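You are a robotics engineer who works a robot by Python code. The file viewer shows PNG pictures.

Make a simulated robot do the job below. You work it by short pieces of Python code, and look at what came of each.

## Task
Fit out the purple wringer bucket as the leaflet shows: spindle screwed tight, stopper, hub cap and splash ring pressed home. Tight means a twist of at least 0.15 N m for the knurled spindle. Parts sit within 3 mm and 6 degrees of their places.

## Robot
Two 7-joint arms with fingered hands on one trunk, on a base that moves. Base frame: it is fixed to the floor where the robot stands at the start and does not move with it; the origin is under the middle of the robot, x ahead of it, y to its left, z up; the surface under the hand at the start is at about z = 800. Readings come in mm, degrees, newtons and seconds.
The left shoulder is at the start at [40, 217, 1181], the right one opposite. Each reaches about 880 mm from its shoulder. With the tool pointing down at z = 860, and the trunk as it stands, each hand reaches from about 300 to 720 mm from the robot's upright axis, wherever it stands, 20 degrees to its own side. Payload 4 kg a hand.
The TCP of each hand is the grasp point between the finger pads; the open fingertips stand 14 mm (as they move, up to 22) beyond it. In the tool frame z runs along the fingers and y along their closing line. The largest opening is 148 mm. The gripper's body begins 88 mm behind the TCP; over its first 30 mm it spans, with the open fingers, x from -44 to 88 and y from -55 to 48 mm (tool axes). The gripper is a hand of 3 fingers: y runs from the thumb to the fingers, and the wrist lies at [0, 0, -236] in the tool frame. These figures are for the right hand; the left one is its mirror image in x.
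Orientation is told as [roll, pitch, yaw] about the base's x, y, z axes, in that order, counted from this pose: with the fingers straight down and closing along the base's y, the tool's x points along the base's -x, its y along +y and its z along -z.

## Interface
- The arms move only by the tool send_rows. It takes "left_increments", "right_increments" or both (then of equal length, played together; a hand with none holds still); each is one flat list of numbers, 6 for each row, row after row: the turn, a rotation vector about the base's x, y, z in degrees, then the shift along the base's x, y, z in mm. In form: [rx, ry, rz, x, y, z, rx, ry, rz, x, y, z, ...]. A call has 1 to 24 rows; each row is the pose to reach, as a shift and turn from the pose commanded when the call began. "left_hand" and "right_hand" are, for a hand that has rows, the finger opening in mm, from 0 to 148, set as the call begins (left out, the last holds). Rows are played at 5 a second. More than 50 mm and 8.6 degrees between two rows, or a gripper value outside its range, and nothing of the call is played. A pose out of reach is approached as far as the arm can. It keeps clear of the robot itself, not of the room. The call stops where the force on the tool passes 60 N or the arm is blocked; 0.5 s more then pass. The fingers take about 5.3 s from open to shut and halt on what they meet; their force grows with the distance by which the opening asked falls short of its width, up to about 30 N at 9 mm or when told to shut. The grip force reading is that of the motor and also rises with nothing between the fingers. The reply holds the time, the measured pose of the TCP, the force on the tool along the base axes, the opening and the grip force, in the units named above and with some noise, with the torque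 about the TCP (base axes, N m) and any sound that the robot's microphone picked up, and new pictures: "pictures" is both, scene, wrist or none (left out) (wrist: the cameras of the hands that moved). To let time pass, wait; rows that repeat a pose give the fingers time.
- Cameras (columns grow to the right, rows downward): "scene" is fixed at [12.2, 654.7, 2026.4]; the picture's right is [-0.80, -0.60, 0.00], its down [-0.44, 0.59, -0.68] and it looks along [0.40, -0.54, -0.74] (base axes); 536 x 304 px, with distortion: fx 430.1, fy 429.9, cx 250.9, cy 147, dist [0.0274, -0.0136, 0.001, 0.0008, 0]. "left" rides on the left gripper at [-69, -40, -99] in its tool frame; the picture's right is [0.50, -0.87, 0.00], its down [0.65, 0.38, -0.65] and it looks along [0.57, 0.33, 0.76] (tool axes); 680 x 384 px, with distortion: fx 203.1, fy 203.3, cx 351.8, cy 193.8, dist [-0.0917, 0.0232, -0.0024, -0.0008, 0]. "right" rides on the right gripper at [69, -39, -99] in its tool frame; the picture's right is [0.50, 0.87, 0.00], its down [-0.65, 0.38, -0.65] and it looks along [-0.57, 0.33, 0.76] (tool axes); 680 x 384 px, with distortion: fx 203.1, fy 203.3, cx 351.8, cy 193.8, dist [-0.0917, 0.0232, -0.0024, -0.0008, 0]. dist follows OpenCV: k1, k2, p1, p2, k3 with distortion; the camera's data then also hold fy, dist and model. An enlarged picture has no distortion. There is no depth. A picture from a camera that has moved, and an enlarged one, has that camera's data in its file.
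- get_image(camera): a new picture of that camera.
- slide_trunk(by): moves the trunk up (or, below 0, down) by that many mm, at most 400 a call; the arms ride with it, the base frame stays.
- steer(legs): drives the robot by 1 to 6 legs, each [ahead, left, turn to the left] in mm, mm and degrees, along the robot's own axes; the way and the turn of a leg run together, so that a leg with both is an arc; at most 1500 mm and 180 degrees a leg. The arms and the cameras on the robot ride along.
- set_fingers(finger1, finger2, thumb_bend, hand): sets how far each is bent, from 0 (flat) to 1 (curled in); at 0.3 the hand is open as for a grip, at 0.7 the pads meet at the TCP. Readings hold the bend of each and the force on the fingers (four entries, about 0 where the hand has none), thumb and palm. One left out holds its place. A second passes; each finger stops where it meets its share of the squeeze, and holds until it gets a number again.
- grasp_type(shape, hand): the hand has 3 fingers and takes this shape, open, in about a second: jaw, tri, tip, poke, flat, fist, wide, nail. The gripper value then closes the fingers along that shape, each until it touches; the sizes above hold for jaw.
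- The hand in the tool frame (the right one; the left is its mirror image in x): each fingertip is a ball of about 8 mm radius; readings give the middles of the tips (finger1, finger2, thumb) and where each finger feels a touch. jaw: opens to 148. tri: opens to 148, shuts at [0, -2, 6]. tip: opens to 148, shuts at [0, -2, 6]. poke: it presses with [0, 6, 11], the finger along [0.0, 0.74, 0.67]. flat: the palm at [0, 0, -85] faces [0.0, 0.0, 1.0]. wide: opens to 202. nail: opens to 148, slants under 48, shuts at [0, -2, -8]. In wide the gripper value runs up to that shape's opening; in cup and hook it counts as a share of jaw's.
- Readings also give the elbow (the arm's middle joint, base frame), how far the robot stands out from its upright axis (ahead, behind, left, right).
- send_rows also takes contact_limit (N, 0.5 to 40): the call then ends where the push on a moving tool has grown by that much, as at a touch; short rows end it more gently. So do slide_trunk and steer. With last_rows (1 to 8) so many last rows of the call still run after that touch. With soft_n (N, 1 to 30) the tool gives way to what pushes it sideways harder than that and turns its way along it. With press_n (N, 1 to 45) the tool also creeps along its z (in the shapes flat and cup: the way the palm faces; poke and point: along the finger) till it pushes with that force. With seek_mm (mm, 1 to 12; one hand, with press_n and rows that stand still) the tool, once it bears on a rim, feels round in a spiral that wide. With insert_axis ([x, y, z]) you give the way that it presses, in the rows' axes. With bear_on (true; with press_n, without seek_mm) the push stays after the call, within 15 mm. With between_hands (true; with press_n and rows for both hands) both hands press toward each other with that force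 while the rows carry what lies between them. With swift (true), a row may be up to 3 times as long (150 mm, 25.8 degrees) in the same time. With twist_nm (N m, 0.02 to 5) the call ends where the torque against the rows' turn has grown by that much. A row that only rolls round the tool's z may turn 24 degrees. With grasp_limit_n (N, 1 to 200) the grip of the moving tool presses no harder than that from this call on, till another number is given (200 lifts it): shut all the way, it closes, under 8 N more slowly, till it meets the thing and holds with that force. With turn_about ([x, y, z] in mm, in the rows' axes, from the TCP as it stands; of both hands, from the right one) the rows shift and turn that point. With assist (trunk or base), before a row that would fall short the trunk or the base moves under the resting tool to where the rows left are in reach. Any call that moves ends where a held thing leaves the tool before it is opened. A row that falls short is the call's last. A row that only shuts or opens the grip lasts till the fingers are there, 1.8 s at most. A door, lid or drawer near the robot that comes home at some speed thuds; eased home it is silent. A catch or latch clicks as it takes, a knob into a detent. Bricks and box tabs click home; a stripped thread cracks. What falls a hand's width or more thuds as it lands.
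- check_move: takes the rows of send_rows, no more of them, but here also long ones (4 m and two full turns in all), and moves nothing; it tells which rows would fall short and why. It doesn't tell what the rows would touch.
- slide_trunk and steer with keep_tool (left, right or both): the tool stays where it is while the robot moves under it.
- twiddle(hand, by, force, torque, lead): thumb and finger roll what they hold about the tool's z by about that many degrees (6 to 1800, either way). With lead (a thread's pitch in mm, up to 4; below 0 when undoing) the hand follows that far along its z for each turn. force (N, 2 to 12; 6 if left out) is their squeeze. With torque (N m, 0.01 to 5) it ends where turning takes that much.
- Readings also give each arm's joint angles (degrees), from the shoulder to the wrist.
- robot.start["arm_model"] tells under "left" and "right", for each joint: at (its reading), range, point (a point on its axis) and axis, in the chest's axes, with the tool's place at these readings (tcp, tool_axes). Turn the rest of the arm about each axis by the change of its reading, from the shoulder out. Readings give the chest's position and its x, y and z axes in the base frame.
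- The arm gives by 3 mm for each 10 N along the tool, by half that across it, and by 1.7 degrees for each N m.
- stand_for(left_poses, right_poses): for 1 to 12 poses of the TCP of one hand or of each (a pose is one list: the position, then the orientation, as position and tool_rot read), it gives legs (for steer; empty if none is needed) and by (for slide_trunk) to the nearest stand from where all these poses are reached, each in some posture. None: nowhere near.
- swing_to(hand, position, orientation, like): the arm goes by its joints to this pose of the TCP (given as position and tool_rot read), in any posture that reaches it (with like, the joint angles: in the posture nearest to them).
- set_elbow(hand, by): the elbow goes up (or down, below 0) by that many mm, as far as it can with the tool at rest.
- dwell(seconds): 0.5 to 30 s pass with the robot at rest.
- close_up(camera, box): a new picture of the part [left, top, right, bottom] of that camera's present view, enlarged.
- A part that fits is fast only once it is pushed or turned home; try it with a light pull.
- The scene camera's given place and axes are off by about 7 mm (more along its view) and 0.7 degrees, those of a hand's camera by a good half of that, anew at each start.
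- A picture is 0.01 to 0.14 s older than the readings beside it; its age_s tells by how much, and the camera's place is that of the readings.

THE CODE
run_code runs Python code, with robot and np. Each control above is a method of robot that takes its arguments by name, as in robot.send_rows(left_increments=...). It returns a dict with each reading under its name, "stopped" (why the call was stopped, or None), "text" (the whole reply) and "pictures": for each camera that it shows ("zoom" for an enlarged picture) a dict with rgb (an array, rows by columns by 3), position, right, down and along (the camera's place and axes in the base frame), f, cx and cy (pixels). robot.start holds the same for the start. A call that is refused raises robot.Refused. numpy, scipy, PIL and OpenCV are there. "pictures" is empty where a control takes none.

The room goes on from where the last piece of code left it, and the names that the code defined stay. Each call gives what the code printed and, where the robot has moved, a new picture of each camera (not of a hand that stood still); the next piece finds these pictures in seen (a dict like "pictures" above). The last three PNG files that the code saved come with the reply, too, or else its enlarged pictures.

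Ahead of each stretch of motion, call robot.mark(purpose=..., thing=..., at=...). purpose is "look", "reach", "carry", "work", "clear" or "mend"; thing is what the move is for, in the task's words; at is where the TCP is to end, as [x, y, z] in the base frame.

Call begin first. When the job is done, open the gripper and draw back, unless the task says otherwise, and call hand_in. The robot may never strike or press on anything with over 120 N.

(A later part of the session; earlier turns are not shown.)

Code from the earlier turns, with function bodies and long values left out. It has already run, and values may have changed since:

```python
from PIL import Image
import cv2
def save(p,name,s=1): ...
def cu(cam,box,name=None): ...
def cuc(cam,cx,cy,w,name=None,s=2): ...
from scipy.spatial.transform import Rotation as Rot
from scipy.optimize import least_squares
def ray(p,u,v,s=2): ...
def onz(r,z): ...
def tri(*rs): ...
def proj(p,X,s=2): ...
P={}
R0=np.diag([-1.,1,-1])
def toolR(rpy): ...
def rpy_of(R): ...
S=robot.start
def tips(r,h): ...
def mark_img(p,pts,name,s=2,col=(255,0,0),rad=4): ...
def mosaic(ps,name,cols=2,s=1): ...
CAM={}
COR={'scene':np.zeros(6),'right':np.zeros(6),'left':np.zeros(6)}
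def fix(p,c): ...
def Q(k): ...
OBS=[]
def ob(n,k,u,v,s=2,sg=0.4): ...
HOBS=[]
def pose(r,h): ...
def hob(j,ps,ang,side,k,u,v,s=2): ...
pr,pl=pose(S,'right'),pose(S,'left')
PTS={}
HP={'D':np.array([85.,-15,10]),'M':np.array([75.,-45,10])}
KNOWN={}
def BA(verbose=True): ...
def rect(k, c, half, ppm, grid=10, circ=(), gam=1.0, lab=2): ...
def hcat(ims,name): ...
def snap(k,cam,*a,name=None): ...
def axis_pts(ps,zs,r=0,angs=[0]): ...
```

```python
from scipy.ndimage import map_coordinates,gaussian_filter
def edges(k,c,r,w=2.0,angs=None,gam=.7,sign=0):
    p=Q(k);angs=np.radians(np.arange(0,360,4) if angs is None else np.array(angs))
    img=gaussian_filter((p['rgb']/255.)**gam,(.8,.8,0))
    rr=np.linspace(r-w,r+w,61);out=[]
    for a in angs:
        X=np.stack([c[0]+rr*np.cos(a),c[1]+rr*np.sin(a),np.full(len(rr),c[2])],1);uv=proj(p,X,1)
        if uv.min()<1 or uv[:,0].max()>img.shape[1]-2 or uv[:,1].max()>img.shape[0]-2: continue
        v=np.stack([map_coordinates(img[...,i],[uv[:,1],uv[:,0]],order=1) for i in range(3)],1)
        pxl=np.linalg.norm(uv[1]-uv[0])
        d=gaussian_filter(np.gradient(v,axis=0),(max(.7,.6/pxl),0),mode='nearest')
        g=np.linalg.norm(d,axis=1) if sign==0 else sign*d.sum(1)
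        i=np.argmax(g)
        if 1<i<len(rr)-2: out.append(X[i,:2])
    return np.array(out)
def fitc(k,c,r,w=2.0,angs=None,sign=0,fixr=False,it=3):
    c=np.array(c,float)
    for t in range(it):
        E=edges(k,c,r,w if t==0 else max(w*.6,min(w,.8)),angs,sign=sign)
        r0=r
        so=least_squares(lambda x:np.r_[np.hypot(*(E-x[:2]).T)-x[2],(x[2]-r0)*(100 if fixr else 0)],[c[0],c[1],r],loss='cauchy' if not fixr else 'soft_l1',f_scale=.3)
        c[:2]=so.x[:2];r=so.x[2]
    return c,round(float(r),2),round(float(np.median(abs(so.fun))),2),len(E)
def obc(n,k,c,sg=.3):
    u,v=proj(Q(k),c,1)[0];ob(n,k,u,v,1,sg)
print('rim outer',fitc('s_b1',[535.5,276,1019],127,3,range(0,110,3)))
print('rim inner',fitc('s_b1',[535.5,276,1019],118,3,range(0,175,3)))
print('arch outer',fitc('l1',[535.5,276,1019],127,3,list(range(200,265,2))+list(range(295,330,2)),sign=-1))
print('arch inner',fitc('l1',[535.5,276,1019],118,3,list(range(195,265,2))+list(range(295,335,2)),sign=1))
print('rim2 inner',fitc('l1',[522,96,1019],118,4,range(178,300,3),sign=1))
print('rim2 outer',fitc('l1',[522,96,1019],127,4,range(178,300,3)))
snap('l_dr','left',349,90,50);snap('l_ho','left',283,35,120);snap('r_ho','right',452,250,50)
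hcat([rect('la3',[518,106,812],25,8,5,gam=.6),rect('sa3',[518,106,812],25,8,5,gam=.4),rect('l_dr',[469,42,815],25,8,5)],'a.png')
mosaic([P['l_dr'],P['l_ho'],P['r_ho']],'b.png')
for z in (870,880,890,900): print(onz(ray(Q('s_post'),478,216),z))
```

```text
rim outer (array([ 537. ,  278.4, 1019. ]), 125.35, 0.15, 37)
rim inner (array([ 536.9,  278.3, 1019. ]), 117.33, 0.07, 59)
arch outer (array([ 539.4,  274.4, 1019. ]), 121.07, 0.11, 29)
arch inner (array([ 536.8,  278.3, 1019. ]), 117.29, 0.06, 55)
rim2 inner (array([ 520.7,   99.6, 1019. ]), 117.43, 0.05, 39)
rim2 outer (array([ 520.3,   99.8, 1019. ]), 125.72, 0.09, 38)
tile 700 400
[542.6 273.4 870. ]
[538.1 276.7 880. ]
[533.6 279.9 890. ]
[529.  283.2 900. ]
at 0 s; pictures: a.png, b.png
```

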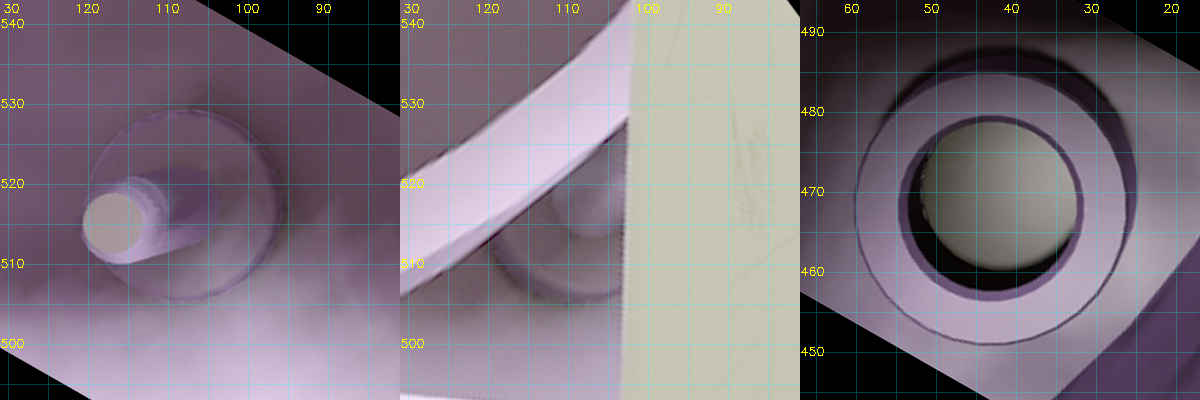

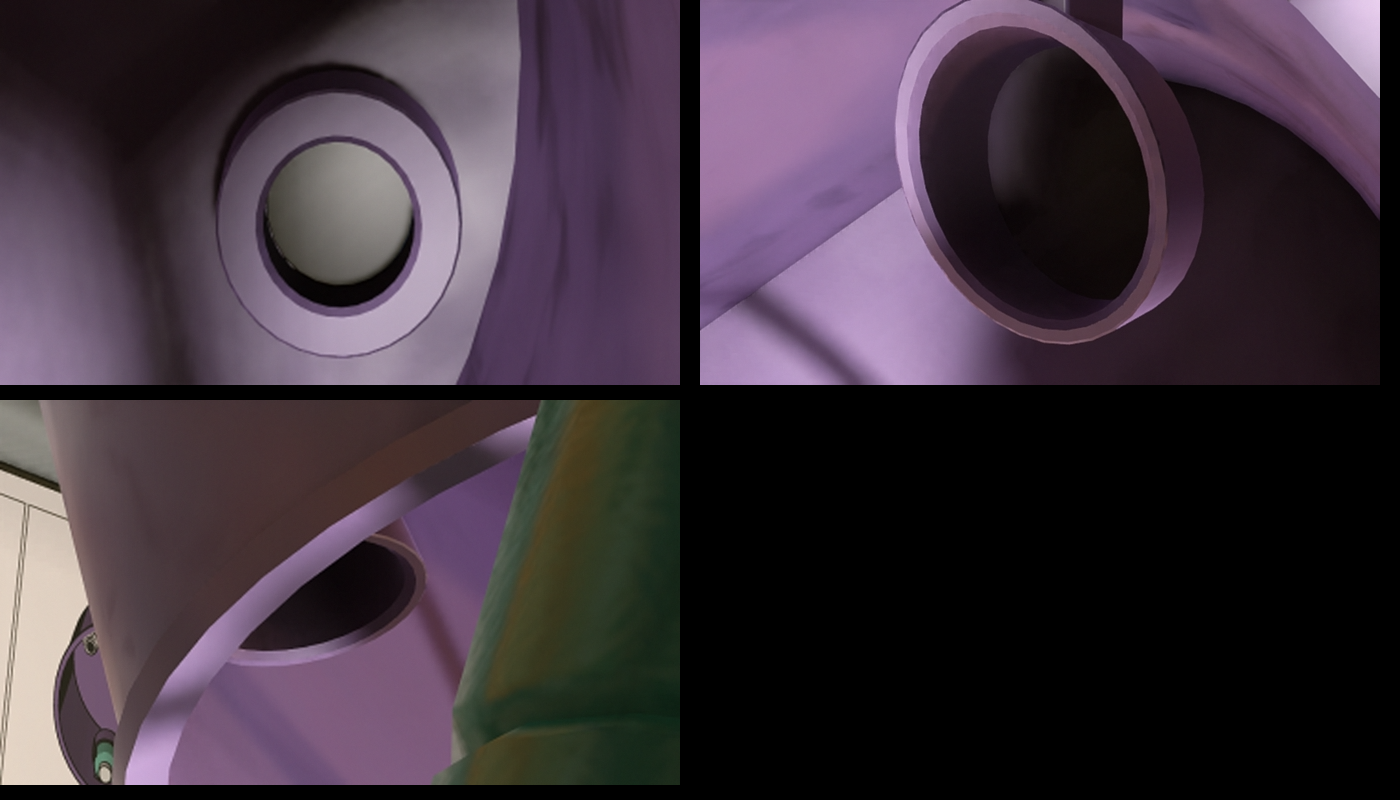

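```python
AM=S['arm_model']
def fk(h,q,chest):
    m=AM[h];Rm=np.eye(3);t=np.zeros(3);pts=[]
    for i in range(7):
        a=np.array(m['axis'][i]);a=a/np.linalg.norm(a);p=np.array(m['point'][i])
        pts.append(Rm@p+t)
        Ri=Rot.from_rotvec(a*np.radians(q[i]-m['at'][i])).as_matrix()
        t=t+Rm@(p-Ri@p);Rm=Rm@Ri
    cp,cR=chest
    return cp+cR@(Rm@np.array(m['tcp'])+t),cR@Rm@np.array(m['tool_axes']).T,np.array(pts)@cR.T+cp
def chest_of(r): return np.array(r['chest position']),np.array(r['chest axes']).T
def ik(h,pos,Rt,chest,q0,w=0.02):
    lo,hi=np.array(AM[h]['range']).T
    def f(q):
        p,Rm,pts=fk(h,q,chest)
        return np.r_[p-pos,3*Rot.from_matrix(Rm@Rt.T).as_rotvec(degrees=True),w*(q-q0)]
    so=least_squares(f,np.clip(q0,lo+1,hi-1),bounds=(lo,hi))
    return so.x,np.linalg.norm(so.fun[:6]),fk(h,so.x,chest)[2][3]
print(fk('right',S['right_joint angles'],chest_of(S))[0])
poses=[[730,-552,832,0,0,0],[537,278,900,0,0,60],[537,278,1080,0,0,60],[607,-600,822,0,0,0],[540,-613,900,0,0,0],[510,-229,840,0,0,0],[690,-311,822,0,0,0],[580,50,1140,0,0,30]]
print(robot.stand_for(right_poses=poses)['text'])
for st in [(50,-100,45,1181),(50,-100,45,1250),(50,-70,35,1220)]:
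    ch=(np.array([st[0],st[1],st[3]]),Rot.from_euler('z',st[2],degrees=True).as_matrix())
    print(st)
    for p in poses:
        q,e,el=ik('right',np.array(p[:3]),toolR(p[3:]),ch,np.array(S['right_joint angles']));print(p,q,round(e,1),el)
# holder
for z in (960,970,980,990):
    c=onz(ray(Q('l_ho'),335,175,1),z);print(z,c)
hcat([rect('l_ho',[580,45,980],40,6,10,gam=.6),rect('r_ho',[580,45,980],40,6,10,gam=.6)],'a.png')
save(P['sf'],'b.png',2);save(P['lf'],'c.png',2)
```

```text
[ 383.9 -358.  1174. ]
legs: None
by: None
(50, -100, 45, 1181)
[730, -552, 832, 0, 0, 0] [ 143.2  105.9 -139.9   49.7 -132.5  100.9   54.3] 0.1 [ 457.6 -500.6 1103.8]
[537, 278, 900, 0, 0, 60] [  80.4   10.7  -78.8   57.3 -140.1  113.5   83. ] 0.0 [ 509.2    0.  1128.9]
[537, 278, 1080, 0, 0, 60] [  99.6    8.6  -81.7   50.9 -135.7  130.4   70.9] 0.0 [ 498.5    9.3 1249.3]
[607, -600, 822, 0, 0, 0] [ 122.6  127.2 -111.7   75.8 -145.5  110.2   51.7] 0.0 [ 330.8 -558.6 1065.6]
[540, -613, 900, 0, 0, 0] [ 109.8  135.4  -95.    90.5 -147.   123.2   46.8] 0.0 [ 264.8 -581.8 1098.3]
[510, -229, 840, 0, 0, 0] [ 102.5   96.  -127.9  137.  -135.6   88.2  153.3] 0.0 [ 478.1 -492.9 1161.6]
[690, -311, 822, 0, 0, 0] [  95.    92.3 -118.8   93.9 -114.1   78.5  114.8] 0.0 [ 494.8 -476.7 1169.5]
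[580, 50, 1140, 0, 0, 30] [ 104.3   44.8  -76.    93.4 -138.5  149.3   96.3] 0.0 [ 584.1 -204.3 1260. ]
(50, -100, 45, 1250)
[730, -552, 832, 0, 0, 0] [  52.2   85.8 -112.2   39.3  -55.6   63.9   54.1] 0.1 [ 508.4 -457.7 1209.7]
[537, 278, 900, 0, 0, 60] [  74.1    9.1  -78.9   52.8 -140.7  105.6   84.2] 0.0 [ 496.7    2.4 1158.2]
[537, 278, 1080, 0, 0, 60] [  91.8   10.6  -79.7   56.5 -137.6  124.3   77.3] 0.0 [ 510.8    3.6 1269.9]
[607, -600, 822, 0, 0, 0] [ 132.4  129.1 -121.8   68.8 -146.4  101.7   51.8] 0.0 [ 336.8 -541.1 1097.7]
[540, -613, 900, 0, 0, 0] [ 117.2  137.3 -105.1   87.3 -147.7  114.2   49.5] 0.0 [ 263.8 -571.  1130.1]
[510, -229, 840, 0, 0, 0] [  77.5   88.4 -119.8  130.5 -139.8   70.   166.3] 0.0 [ 507.  -462.2 1229.6]
[690, -311, 822, 0, 0, 0] [  74.8   86.1 -112.7   87.6 -105.8   61.3  120. ] 0.0 [ 516.6 -449.9 1227.2]
[580, 50, 1140, 0, 0, 30] [  93.4   46.9  -72.    99.5 -139.1  141.8  103.8] 0.0 [ 591.8 -211.6 1278.3]
(50, -70, 35, 1220)
[730, -552, 832, 0, 0, 0] [ 52.3  74.7 -78.2  27.4 -96.1  83.8  49.4] 0.0 [ 483.7 -449.3 1150.9]
[537, 278, 900, 0, 0, 60] [  77.5   -0.4  -80.6   49.  -139.9  108.    79. ] 0.0 [ 476.7    5.4 1148.8]
[537, 278, 1080, 0, 0, 60] [  95.9   -0.6  -81.    48.3 -135.5  125.5   70. ] 0.0 [ 479.6    9.3 1264.8]
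[607, -600, 822, 0, 0, 0] [ 140.5  115.9 -136.1   65.5 -139.8  100.5   53.2] 0.0 [ 336.3 -544.1 1098.9]
[540, -613, 900, 0, 0, 0] [ 118.6  123.3 -109.7   84.1 -143.4  114.2   50.4] 0.0 [ 263.3 -574.9 1127.8]
[510, -229, 840, 0, 0, 0] [  73.    82.5 -104.7  128.9 -135.3   79.9  153.4] 0.0 [ 465.5 -478.8 1192.6]
[690, -311, 822, 0, 0, 0] [  68.4   77.5  -94.7   83.9 -113.2   75.6  110.8] 0.0 [ 484.5 -455.5 1180.1]
[580, 50, 1140, 0, 0, 30] [  98.    36.6  -73.9   92.3 -138.4  143.3   96.6] 0.0 [ 564.1 -209.9 1274.4]
960 [583.   51.9 960. ]
970 [581.7  49.3 970. ]
980 [580.3  46.8 980. ]
990 [578.9  44.2 990. ]
at 0 s; pictures: scene, a.png, b.png, c.png
```

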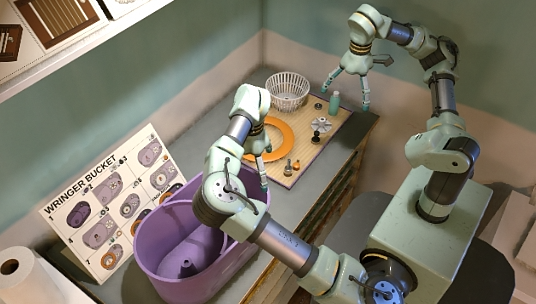

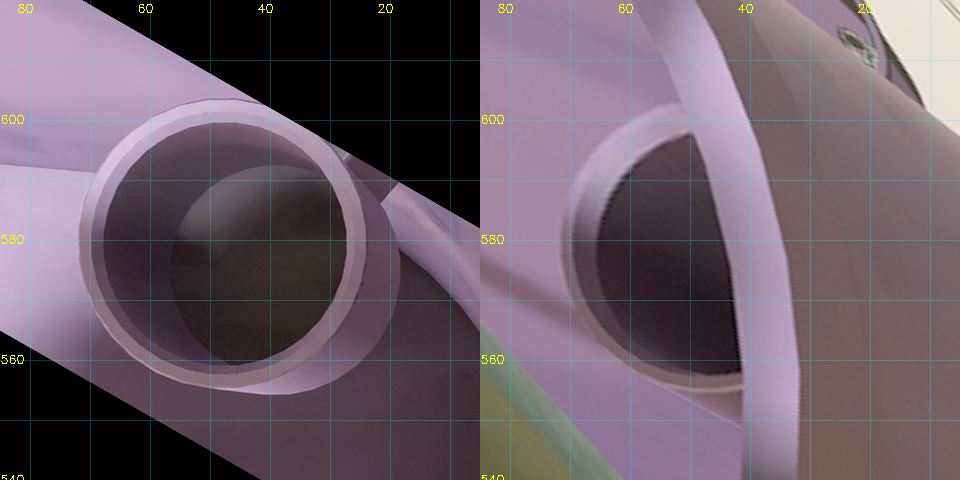

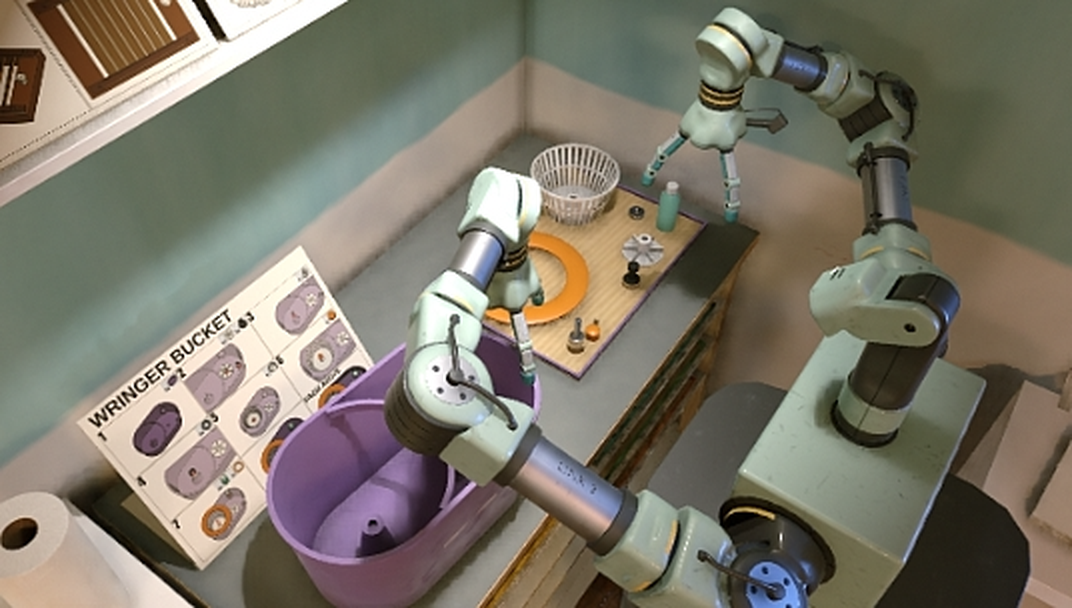

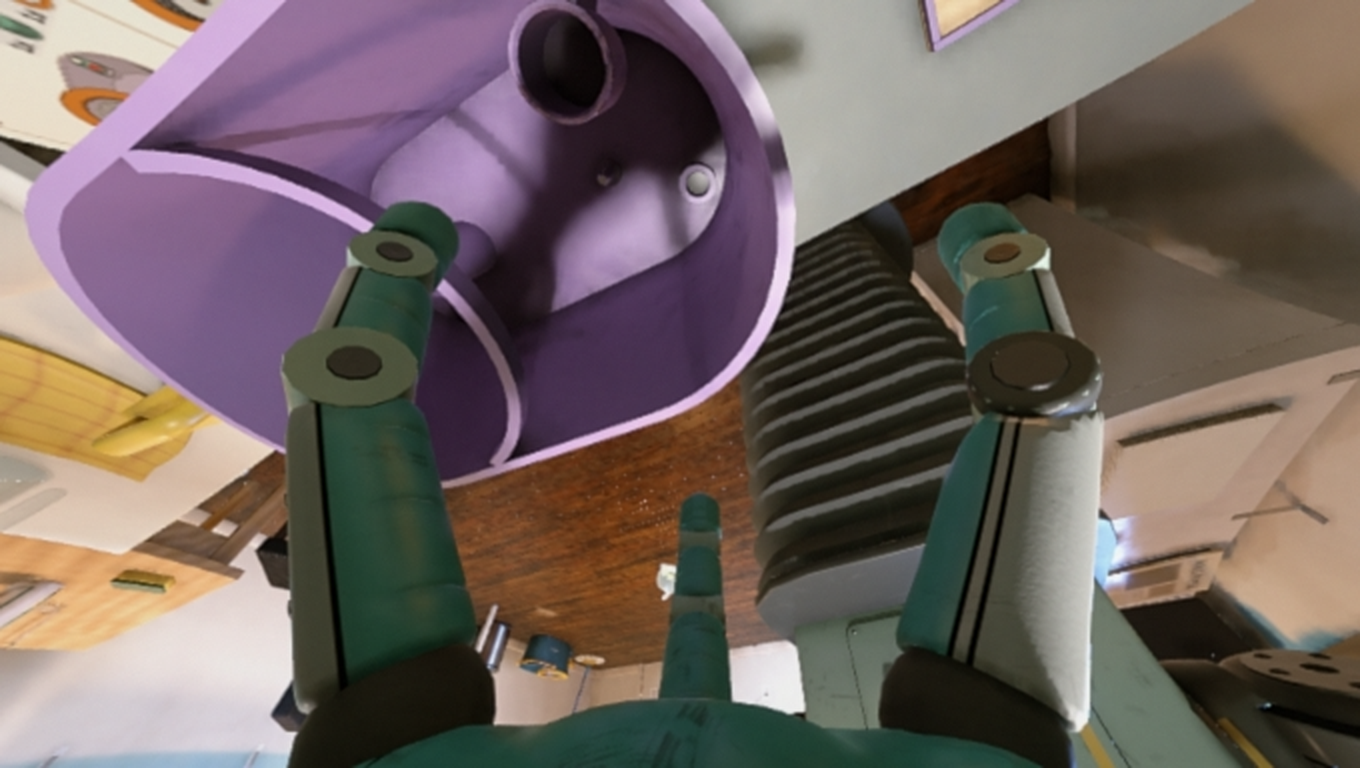

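```python
snap('s_base','scene',425,240,220);snap('r_base','right',480,70,260)
hcat([rect('s_base',[0,-150,300],600,.6,50,gam=.6),rect('rf',[0,-150,300],600,.6,50,gam=.6)],'a.png')
hcat([rect('sf',[300,-300,0],900,.4,100,gam=.6),rect('lf',[300,-300,0],900,.4,100,gam=.6)],'b.png')
hcat([rect('sf',[600,-100,800],900,.4,100,gam=.8),rect('rf',[600,-100,800],900,.4,100,gam=.8)],'c.png')
```

```text
at 0 s; pictures: a.png, b.png, c.png
```

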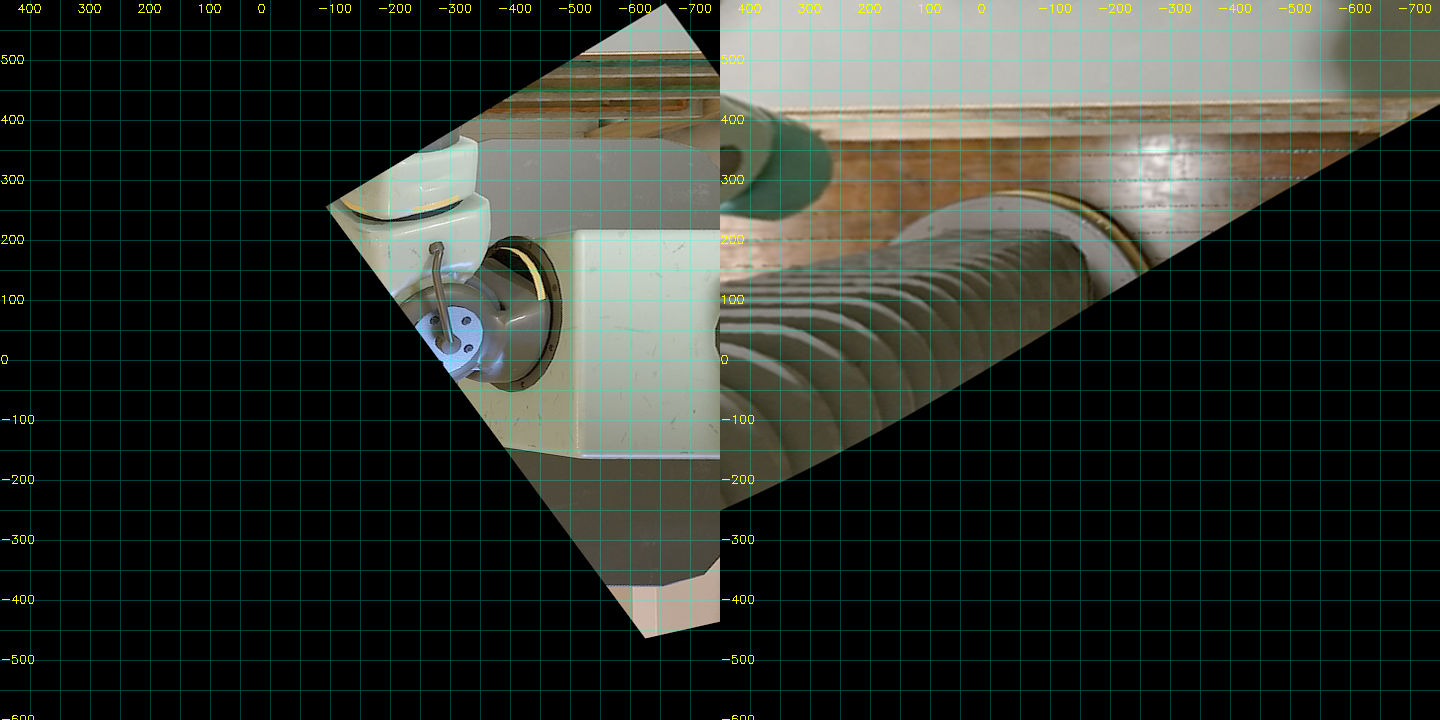

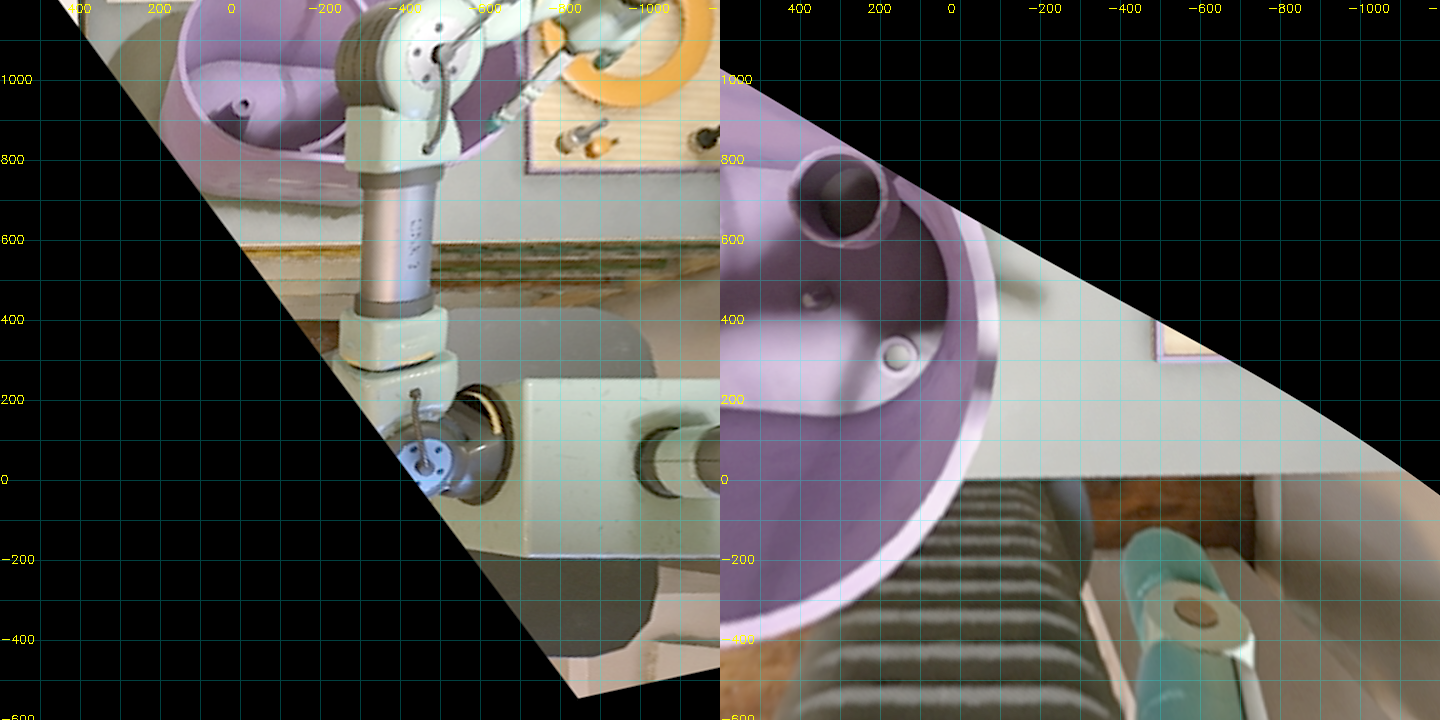

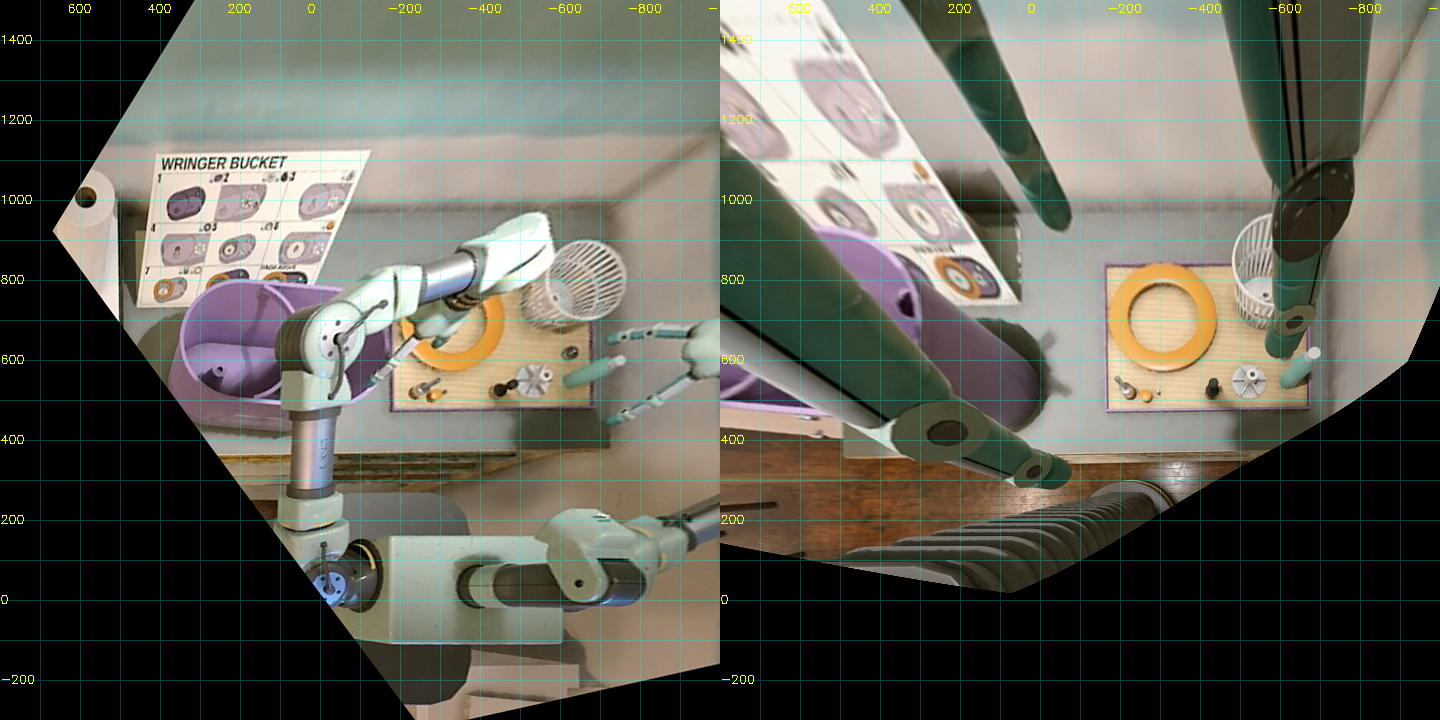

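```python
C1=np.array([536.9,278.3]);C2=np.array([520.6,99.6]);HOLD=np.array([579.3,47.3,980]);ZR=1019
def clear_bucket(X):
    ax=(C1-C2)/np.linalg.norm(C1-C2);L=np.linalg.norm(C1-C2)
    t=np.clip((X[:,:2]-C2)@ax,0,L);rad=np.linalg.norm(X[:,:2]-(C2+t[:,None]*ax),axis=1)
    rin=99+(np.minimum(X[:,2],ZR)-808)*(117.3-99)/(ZR-808)
    dr=np.maximum(rin-rad,rad-rin-8);dz=X[:,2]-ZR
    def box(a,b): return np.hypot(np.maximum(a,0),np.maximum(b,0))+np.minimum(np.maximum(a,b),0)
    wall=box(dr,dz)
    r1=np.linalg.norm(X[:,:2]-C1,axis=1)
    arch=box(abs(r1-121.3)-4,abs(X[:,2]-(ZR-10))-10)
    hold=box(np.linalg.norm(X[:,:2]-HOLD[:2],axis=1)-24,abs(X[:,2]-955)-25)
    return np.array([wall.min(),arch.min(),hold.min()])
def hand_pts(rt=19):
    pts=[];A=np.radians(np.arange(0,360,10))
    for z,r,xc in [(-86,50,44),(-100,52,44),(-118,50,44),(-136,44,44),(-150,32,44),(-165,32,44),(-178,32,44),(-182,42,44),(-200,48,50),(-236,60,60)]:
        pts+=[(np.clip(r*np.cos(a),-xc,xc),min(r*np.sin(a),48 if z>-140 else 99),z) for a in A]
    for z in (-88,-103,-120):
        for r in (50,70,90,99):
            for w in (-12,0,12):
                a=np.radians(-30);pts.append((r*np.cos(a)-w*np.sin(a),r*np.sin(a)+w*np.cos(a),z))
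    f=(rt-8)/74
    for a in np.radians([30,150,270]):
        ch=np.array([[38,-90],[40+27*f**.8,-42-8*f],[23+55*f,-14-5*f],[rt,6]])
        for i in range(3):
            for s in (0,.5,1):
                r,z=ch[i]*(1-s)+ch[i+1]*s
                for b in A[::4]: pts.append((r*np.cos(a)+11*np.cos(b),r*np.sin(a)+11*np.sin(b),z))
    return np.array(pts)
H=hand_pts(22)
def Rz(a): return Rot.from_euler('z',a,degrees=True).as_matrix()
def lean(az,t): # wrist leans toward azimuth az by t degrees
    return Rot.from_rotvec(np.array([-np.sin(np.radians(az)),np.cos(np.radians(az)),0])*t,degrees=True).as_matrix()
for yaw in range(-90,120,15):
    Rt=Rz(yaw)@R0
    print('imp',yaw,[clear_bucket(H@Rt.T+np.array([517.5,107.7+dy,z])) for dy,z in((-10,910),(0,875),(0,840))])
for t in (12,16,20):
  for yaw in (-165,-135,-105,-75,-45,75,105,135):
    Rt=lean(50,t)@Rz(yaw)@R0
    print('stop',t,yaw,[clear_bucket((H-[0,0,6])@Rt.T+np.array([468,42.5,z])) for z in(910,875,852)])
snap('r_imp','right',253,103,80);snap('r_st','right',294,114,50);snap('s_st','scene',316,136,36)
mosaic([P['r_imp'],P['r_st'],P['s_st']],'a.png')
```

```text
imp -90 [array([45.7, -3.9,  5. ]), array([41.7,  2.5, 10.8]), array([38.7,  5.4, 10.8])]
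imp -75 [array([28.8,  5. , -1.2]), array([24.9,  2.4,  9.1]), array([21.8,  5.3, 11.3])]
imp -60 [array([17.7,  4.5, -0.6]), array([13.7,  2.5, 12.1]), array([10.7,  5.4, 15.3])]
imp -45 [array([13. ,  4.4,  6.5]), array([ 9. ,  2.4, 18.4]), array([ 6. ,  5.3, 18.4])]
imp -30 [array([12.4,  4.8, 18. ]), array([ 8.9,  2.5, 15.9]), array([ 5.9,  5.4, 15.9])]
imp -15 [array([12.2,  6.6, 17.2]), array([10.4,  2.4, 11.3]), array([ 7.4,  5.3, 11.3])]
imp 0 [array([12.1,  7.3, 17. ]), array([12.7,  2.5, 10.8]), array([ 9.6,  5.4, 10.8])]
imp 15 [array([12.1,  5.2, 14.8]), array([14.9,  2.4, 10.4]), array([11.9,  5.3, 10.4])]
imp 30 [array([12.4,  4.5,  5. ]), array([17.1,  2.5, 10.8]), array([14. ,  5.4, 10.8])]
imp 45 [array([12.8,  4.4, -1.2]), array([18.9,  2.4,  9.1]), array([15.9,  5.3, 10.4])]
imp 60 [array([13.5,  5.7, -0.6]), array([20.3,  2.5, 10.8]), array([17.3,  5.4, 10.8])]
imp 75 [array([14.3, 10.2,  6.5]), array([21.2,  2.4,  8.4]), array([18.1,  5.3,  8.4])]
imp 90 [array([15.2, 11.3, 17. ]), array([ 21. ,   2.5, -10.8]), array([ 18. ,   5.4, -10.8])]
imp 105 [array([16.1,  6.2, 17.1]), array([ 20. ,   2.4, -17. ]), array([ 17. ,   5.3, -20. ])]
stop 12 -165 [array([-3.7, 13.8, 25.4]), array([-3.9, 25.6, 24.2]), array([-3.7, 43.1, 22.8])]
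stop 12 -135 [array([-3.7, -0.6, 27.2]), array([-3.9, 18.4, 22.3]), array([-4. , 40.5, 22.3])]
stop 12 -105 [array([ 2.3, 10.5, 30.3]), array([-0.7, 18. , 25.4]), array([-2.7, 39. , 23.7])]
stop 12 -75 [array([-3.9, 48. , 29.4]), array([-3.9, 49.4, 23.1]), array([-3.9, 43.1, 22.4])]
stop 12 -45 [array([-3.7, 48. , 25.4]), array([-3.9, 49.4, 22.3]), array([-3.9, 43.1, 22.3])]
stop 12 75 [array([-3.7, 53.9, 25.4]), array([-3.9, 50.5, 22.3]), array([-3.7, 43.1, 22.3])]
stop 12 105 [array([-3.7, 48. , 27.2]), array([-3.9, 49.4, 22.3]), array([-4. , 43.1, 20.8])]
stop 12 135 [array([ 2.3, 48. , 11. ]), array([ -0.7,  49.4, -19.2]), array([ -2.7,  43.1, -17.7])]
stop 16 -165 [array([-4. ,  8.9, 23.3]), array([-3.8, 31.5, 19.9]), array([-3.9, 30.2, 18.3])]
stop 16 -135 [array([-3.5, -2.8, 25.2]), array([-4., 24., 19.]), array([-3.9, 30.2, 18.3])]
stop 16 -105 [array([ 6.2,  3.2, 26.3]), array([ 3.2, 21.5, 21.6]), array([ 1.2, 30.2, 20.3])]
stop 16 -75 [array([-2.8, 41.1, 25.2]), array([-3.7, 42.5, 19. ]), array([-3.7, 30.2, 18.3])]
stop 16 -45 [array([-4. , 41.1, 23.3]), array([-3.9, 42.5, 19.2]), array([-3.9, 30.2, 18.3])]
stop 16 75 [array([-4. , 45.6, 23.3]), array([-3.8, 42.5, 19. ]), array([-3.9, 30.2, 18.3])]
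stop 16 105 [array([-3.5, 41.1, 25.2]), array([-4. , 42.5, 17.2]), array([-3.9, 30.2, 12.7])]
stop 16 135 [array([ 6.2, 41.1,  5.8]), array([  3.2,  42.5, -20.8]), array([  1.2,  30.2, -17.4])]
stop 20 -165 [array([-1.6,  6.6, 20.9]), array([-3.8, 30.7, 15.7]), array([-3.8, 17.3, 15.1])]
stop 20 -135 [array([ 1.1, -3.2, 21.6]), array([-2. , 29.4, 15.5]), array([-4. , 17.3, 15.1])]
stop 20 -105 [array([ 7.7, -3.6, 22.8]), array([ 4.6, 25.2, 17.6]), array([ 2.6, 17.3, 16.9])]
stop 20 -75 [array([ 1.6, 34.7, 21.6]), array([-1.4, 30.7, 15.5]), array([-3.4, 17.3, 15.1])]
stop 20 -45 [array([-3.5, 34.7, 20.9]), array([-4. , 30.7, 15.7]), array([-3.8, 17.3, 15.1])]
stop 20 75 [array([-1.9, 36.7, 20.9]), array([-3.8, 30.7, 15.5]), array([-3.8, 17.3, 15.1])]
stop 20 105 [array([ 1.1, 34.7, 21.6]), array([-2. , 30.7, 10.4]), array([-4. , 17.3,  5. ])]
stop 20 135 [array([ 7.7, 34.7,  0.3]), array([  4.6,  30.7, -16.6]), array([  2.6,  17.3, -20.3])]
tile 700 400
at 0 s; pictures: a.png
```

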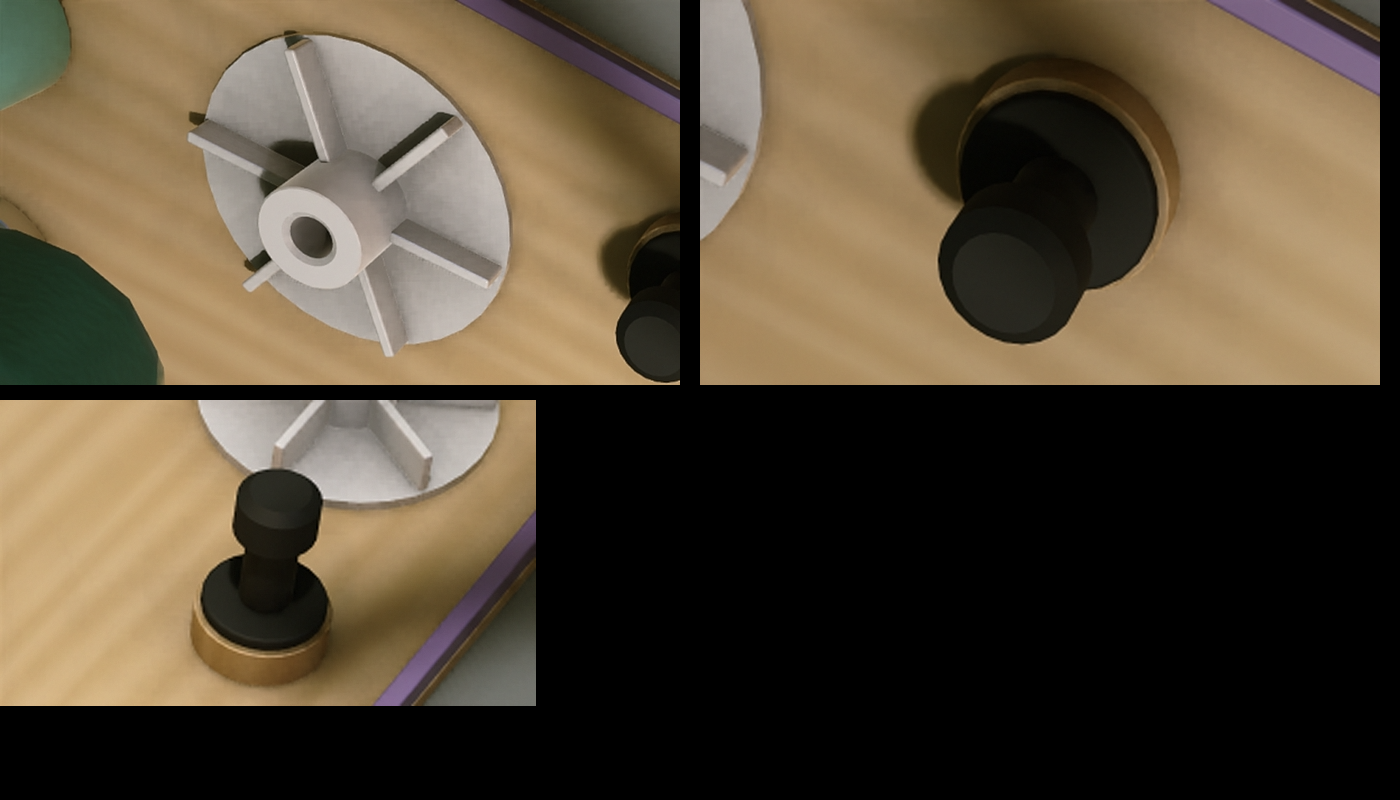

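```python
LAST=dict(S)
def show(r,h='right'):
    global LAST
    LAST={**LAST,**r}
    print('stopped:',r['stopped'],'t',r.get('clock'))
    print({k[len(h)+1:]:r[k] for k in r if k.startswith(h+'_')})
    known=set(S.keys())
    ex={k:r[k] for k in r if k not in known and not k.startswith(h+'_')}
    if ex: print(ex)
    return r
robot.mark(purpose='reach',thing='impeller',at=[578,-92,1170])
r=show(robot.steer(legs=[[15,-96,42]]))
print(r['text'])
```

```text
stopped: None t 2.3
{'position': [577.6, -88.4, 1171.5], 'tool_rot': [0.1, 0.1, 42.2], 'contact_force': [-0.2, 0.0, -0.3], 'torque': [-0.01, 0.02, -0.04], 'finger_gap': 147.8, 'gripper_force': 0.0, 'shape': 'jaw', 'bend': [0.3, 0.3, 0.3], 'finger forces': [0.1, 0.1, 0.0, 0.1, 0.1, 0.0], 'fingertips': [[71.0, 40.9, 6.5], [-70.8, 40.9, 6.0], [0.3, -82.4, 6.4]], 'joint angles': [119.9, 63.1, -84.9, 107.0, -132.2, 155.1, 73.9], 'elbow': [551.8, -338.6, 1280.2]}
clock: 2.3
left_position: [386.9, 261.3, 1111.8]
left_tool_rot: [0.1, 0.1, 42.3]
left_contact_force: [0.5, 0.3, 0.3]
left_torque: [0.0, 0.03, 0.01]
left_finger_gap: 147.9
left_gripper_force: 0.0
left_shape: jaw
left_bend: [0.3, 0.3, 0.3]
left_finger forces: [0.1, 0.1, 0.0, 0.0, 0.0, 0.1]
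left_fingertips: [[-70.5, 40.5, 6.6], [71.1, 40.8, 5.7], [-0.4, -81.6, 6.3]]
left_joint angles: [115.2, 15.5, -96.1, 89.1, -102.2, 111.3, -53.7]
left_elbow: [124.7, 375.8, 1331.2]
right_position: [577.6, -88.4, 1171.5]
right_tool_rot: [0.1, 0.1, 42.2]
right_contact_force: [-0.2, 0.0, -0.3]
right_torque: [-0.01, 0.02, -0.04]
right_finger_gap: 147.8
right_gripper_force: 0.0
right_shape: jaw
right_bend: [0.3, 0.3, 0.3]
right_finger forces: [0.1, 0.1, 0.0, 0.1, 0.1, 0.0]
right_fingertips: [[71.0, 40.9, 6.5], [-70.8, 40.9, 6.0], [0.3, -82.4, 6.4]]
right_joint angles: [119.9, 63.1, -84.9, 107.0, -132.2, 155.1, 73.9]
right_elbow: [551.8, -338.6, 1280.2]
trunk travel left (down, up): [-352.0, 154.0]
robot x, y, heading: [46.5, -83.1, 42.2]
stands out: [577.0, 276.0, 347.0, 601.0]
chest position: [51.1, -80.0, 1179.8]
chest axes: [[0.7402, 0.6723, -0.0046], [-0.6723, 0.7402, 0.0019], [0.0046, 0.0017, 1.0]]
at 2 s; pictures: scene, right, left
```

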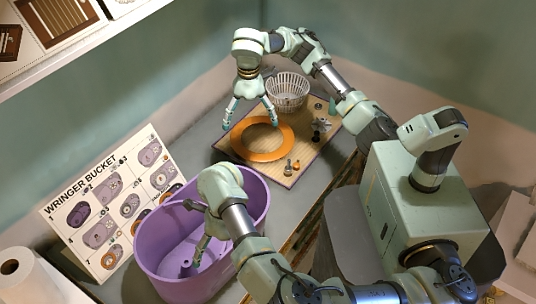

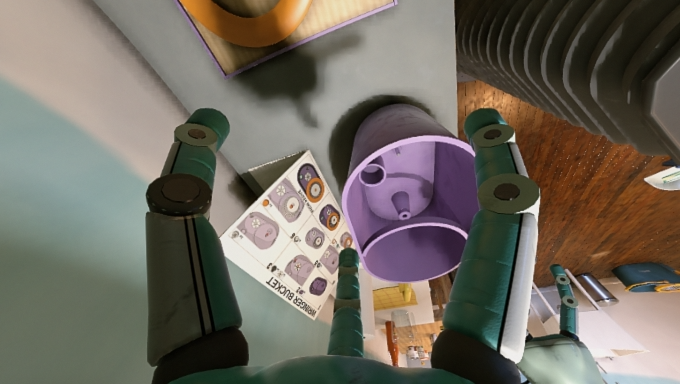

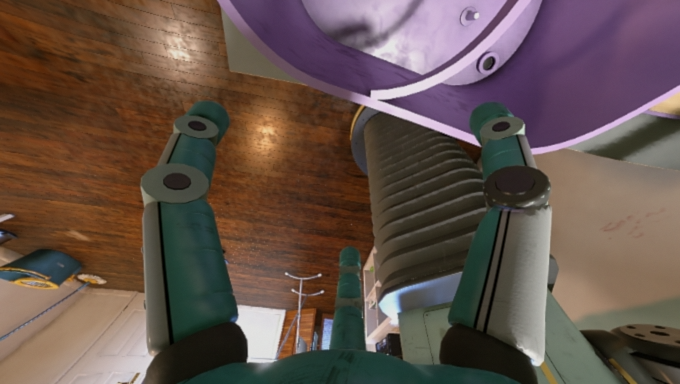

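```python
def aim(k,cam,X,wmm,name=None):
    f=robot.get_image(camera=cam)['pictures'][cam];f=fix(f,COR[cam])
    u,v=proj(f,X,1)[0];d=(np.array(X)-f['position'])@f['along']
    w=wmm*f['f']/d*680/384
    W,Hh=(536,304) if cam=='scene' else (680,384)
    w=min(w,W-2);h=w*Hh/W
    u=np.clip(u,w/2,W-w/2);v=np.clip(v,h/2,Hh-h/2)
    return snap(k,cam,u,v,w,name=name)
aim('l3pin','left',[517.5,107.7,825],55);aim('l3dr','left',[468,42.5,815],55);aim('l3a','left',PTS['a5'],30)
aim('r3post','right',[537,278,870],70);aim('r3pin','right',[517.5,107.7,830],55);aim('r3ho','right',HOLD,65);aim('r3a1','right',PTS['a1'],40);aim('r3a5','right',PTS['a5'],40)
mosaic([P[k] for k in('l3pin','l3dr','l3a','r3post')],'a.png')
mosaic([P[k] for k in('r3pin','r3ho','r3a1','r3a5')],'b.png')
snap('r3leaf','right',295,235,290,name='c.png')
S1=dict(LAST)
```

```text
tile 700 400
tile 700 400
at 2 s; pictures: a.png, b.png, c.png
```

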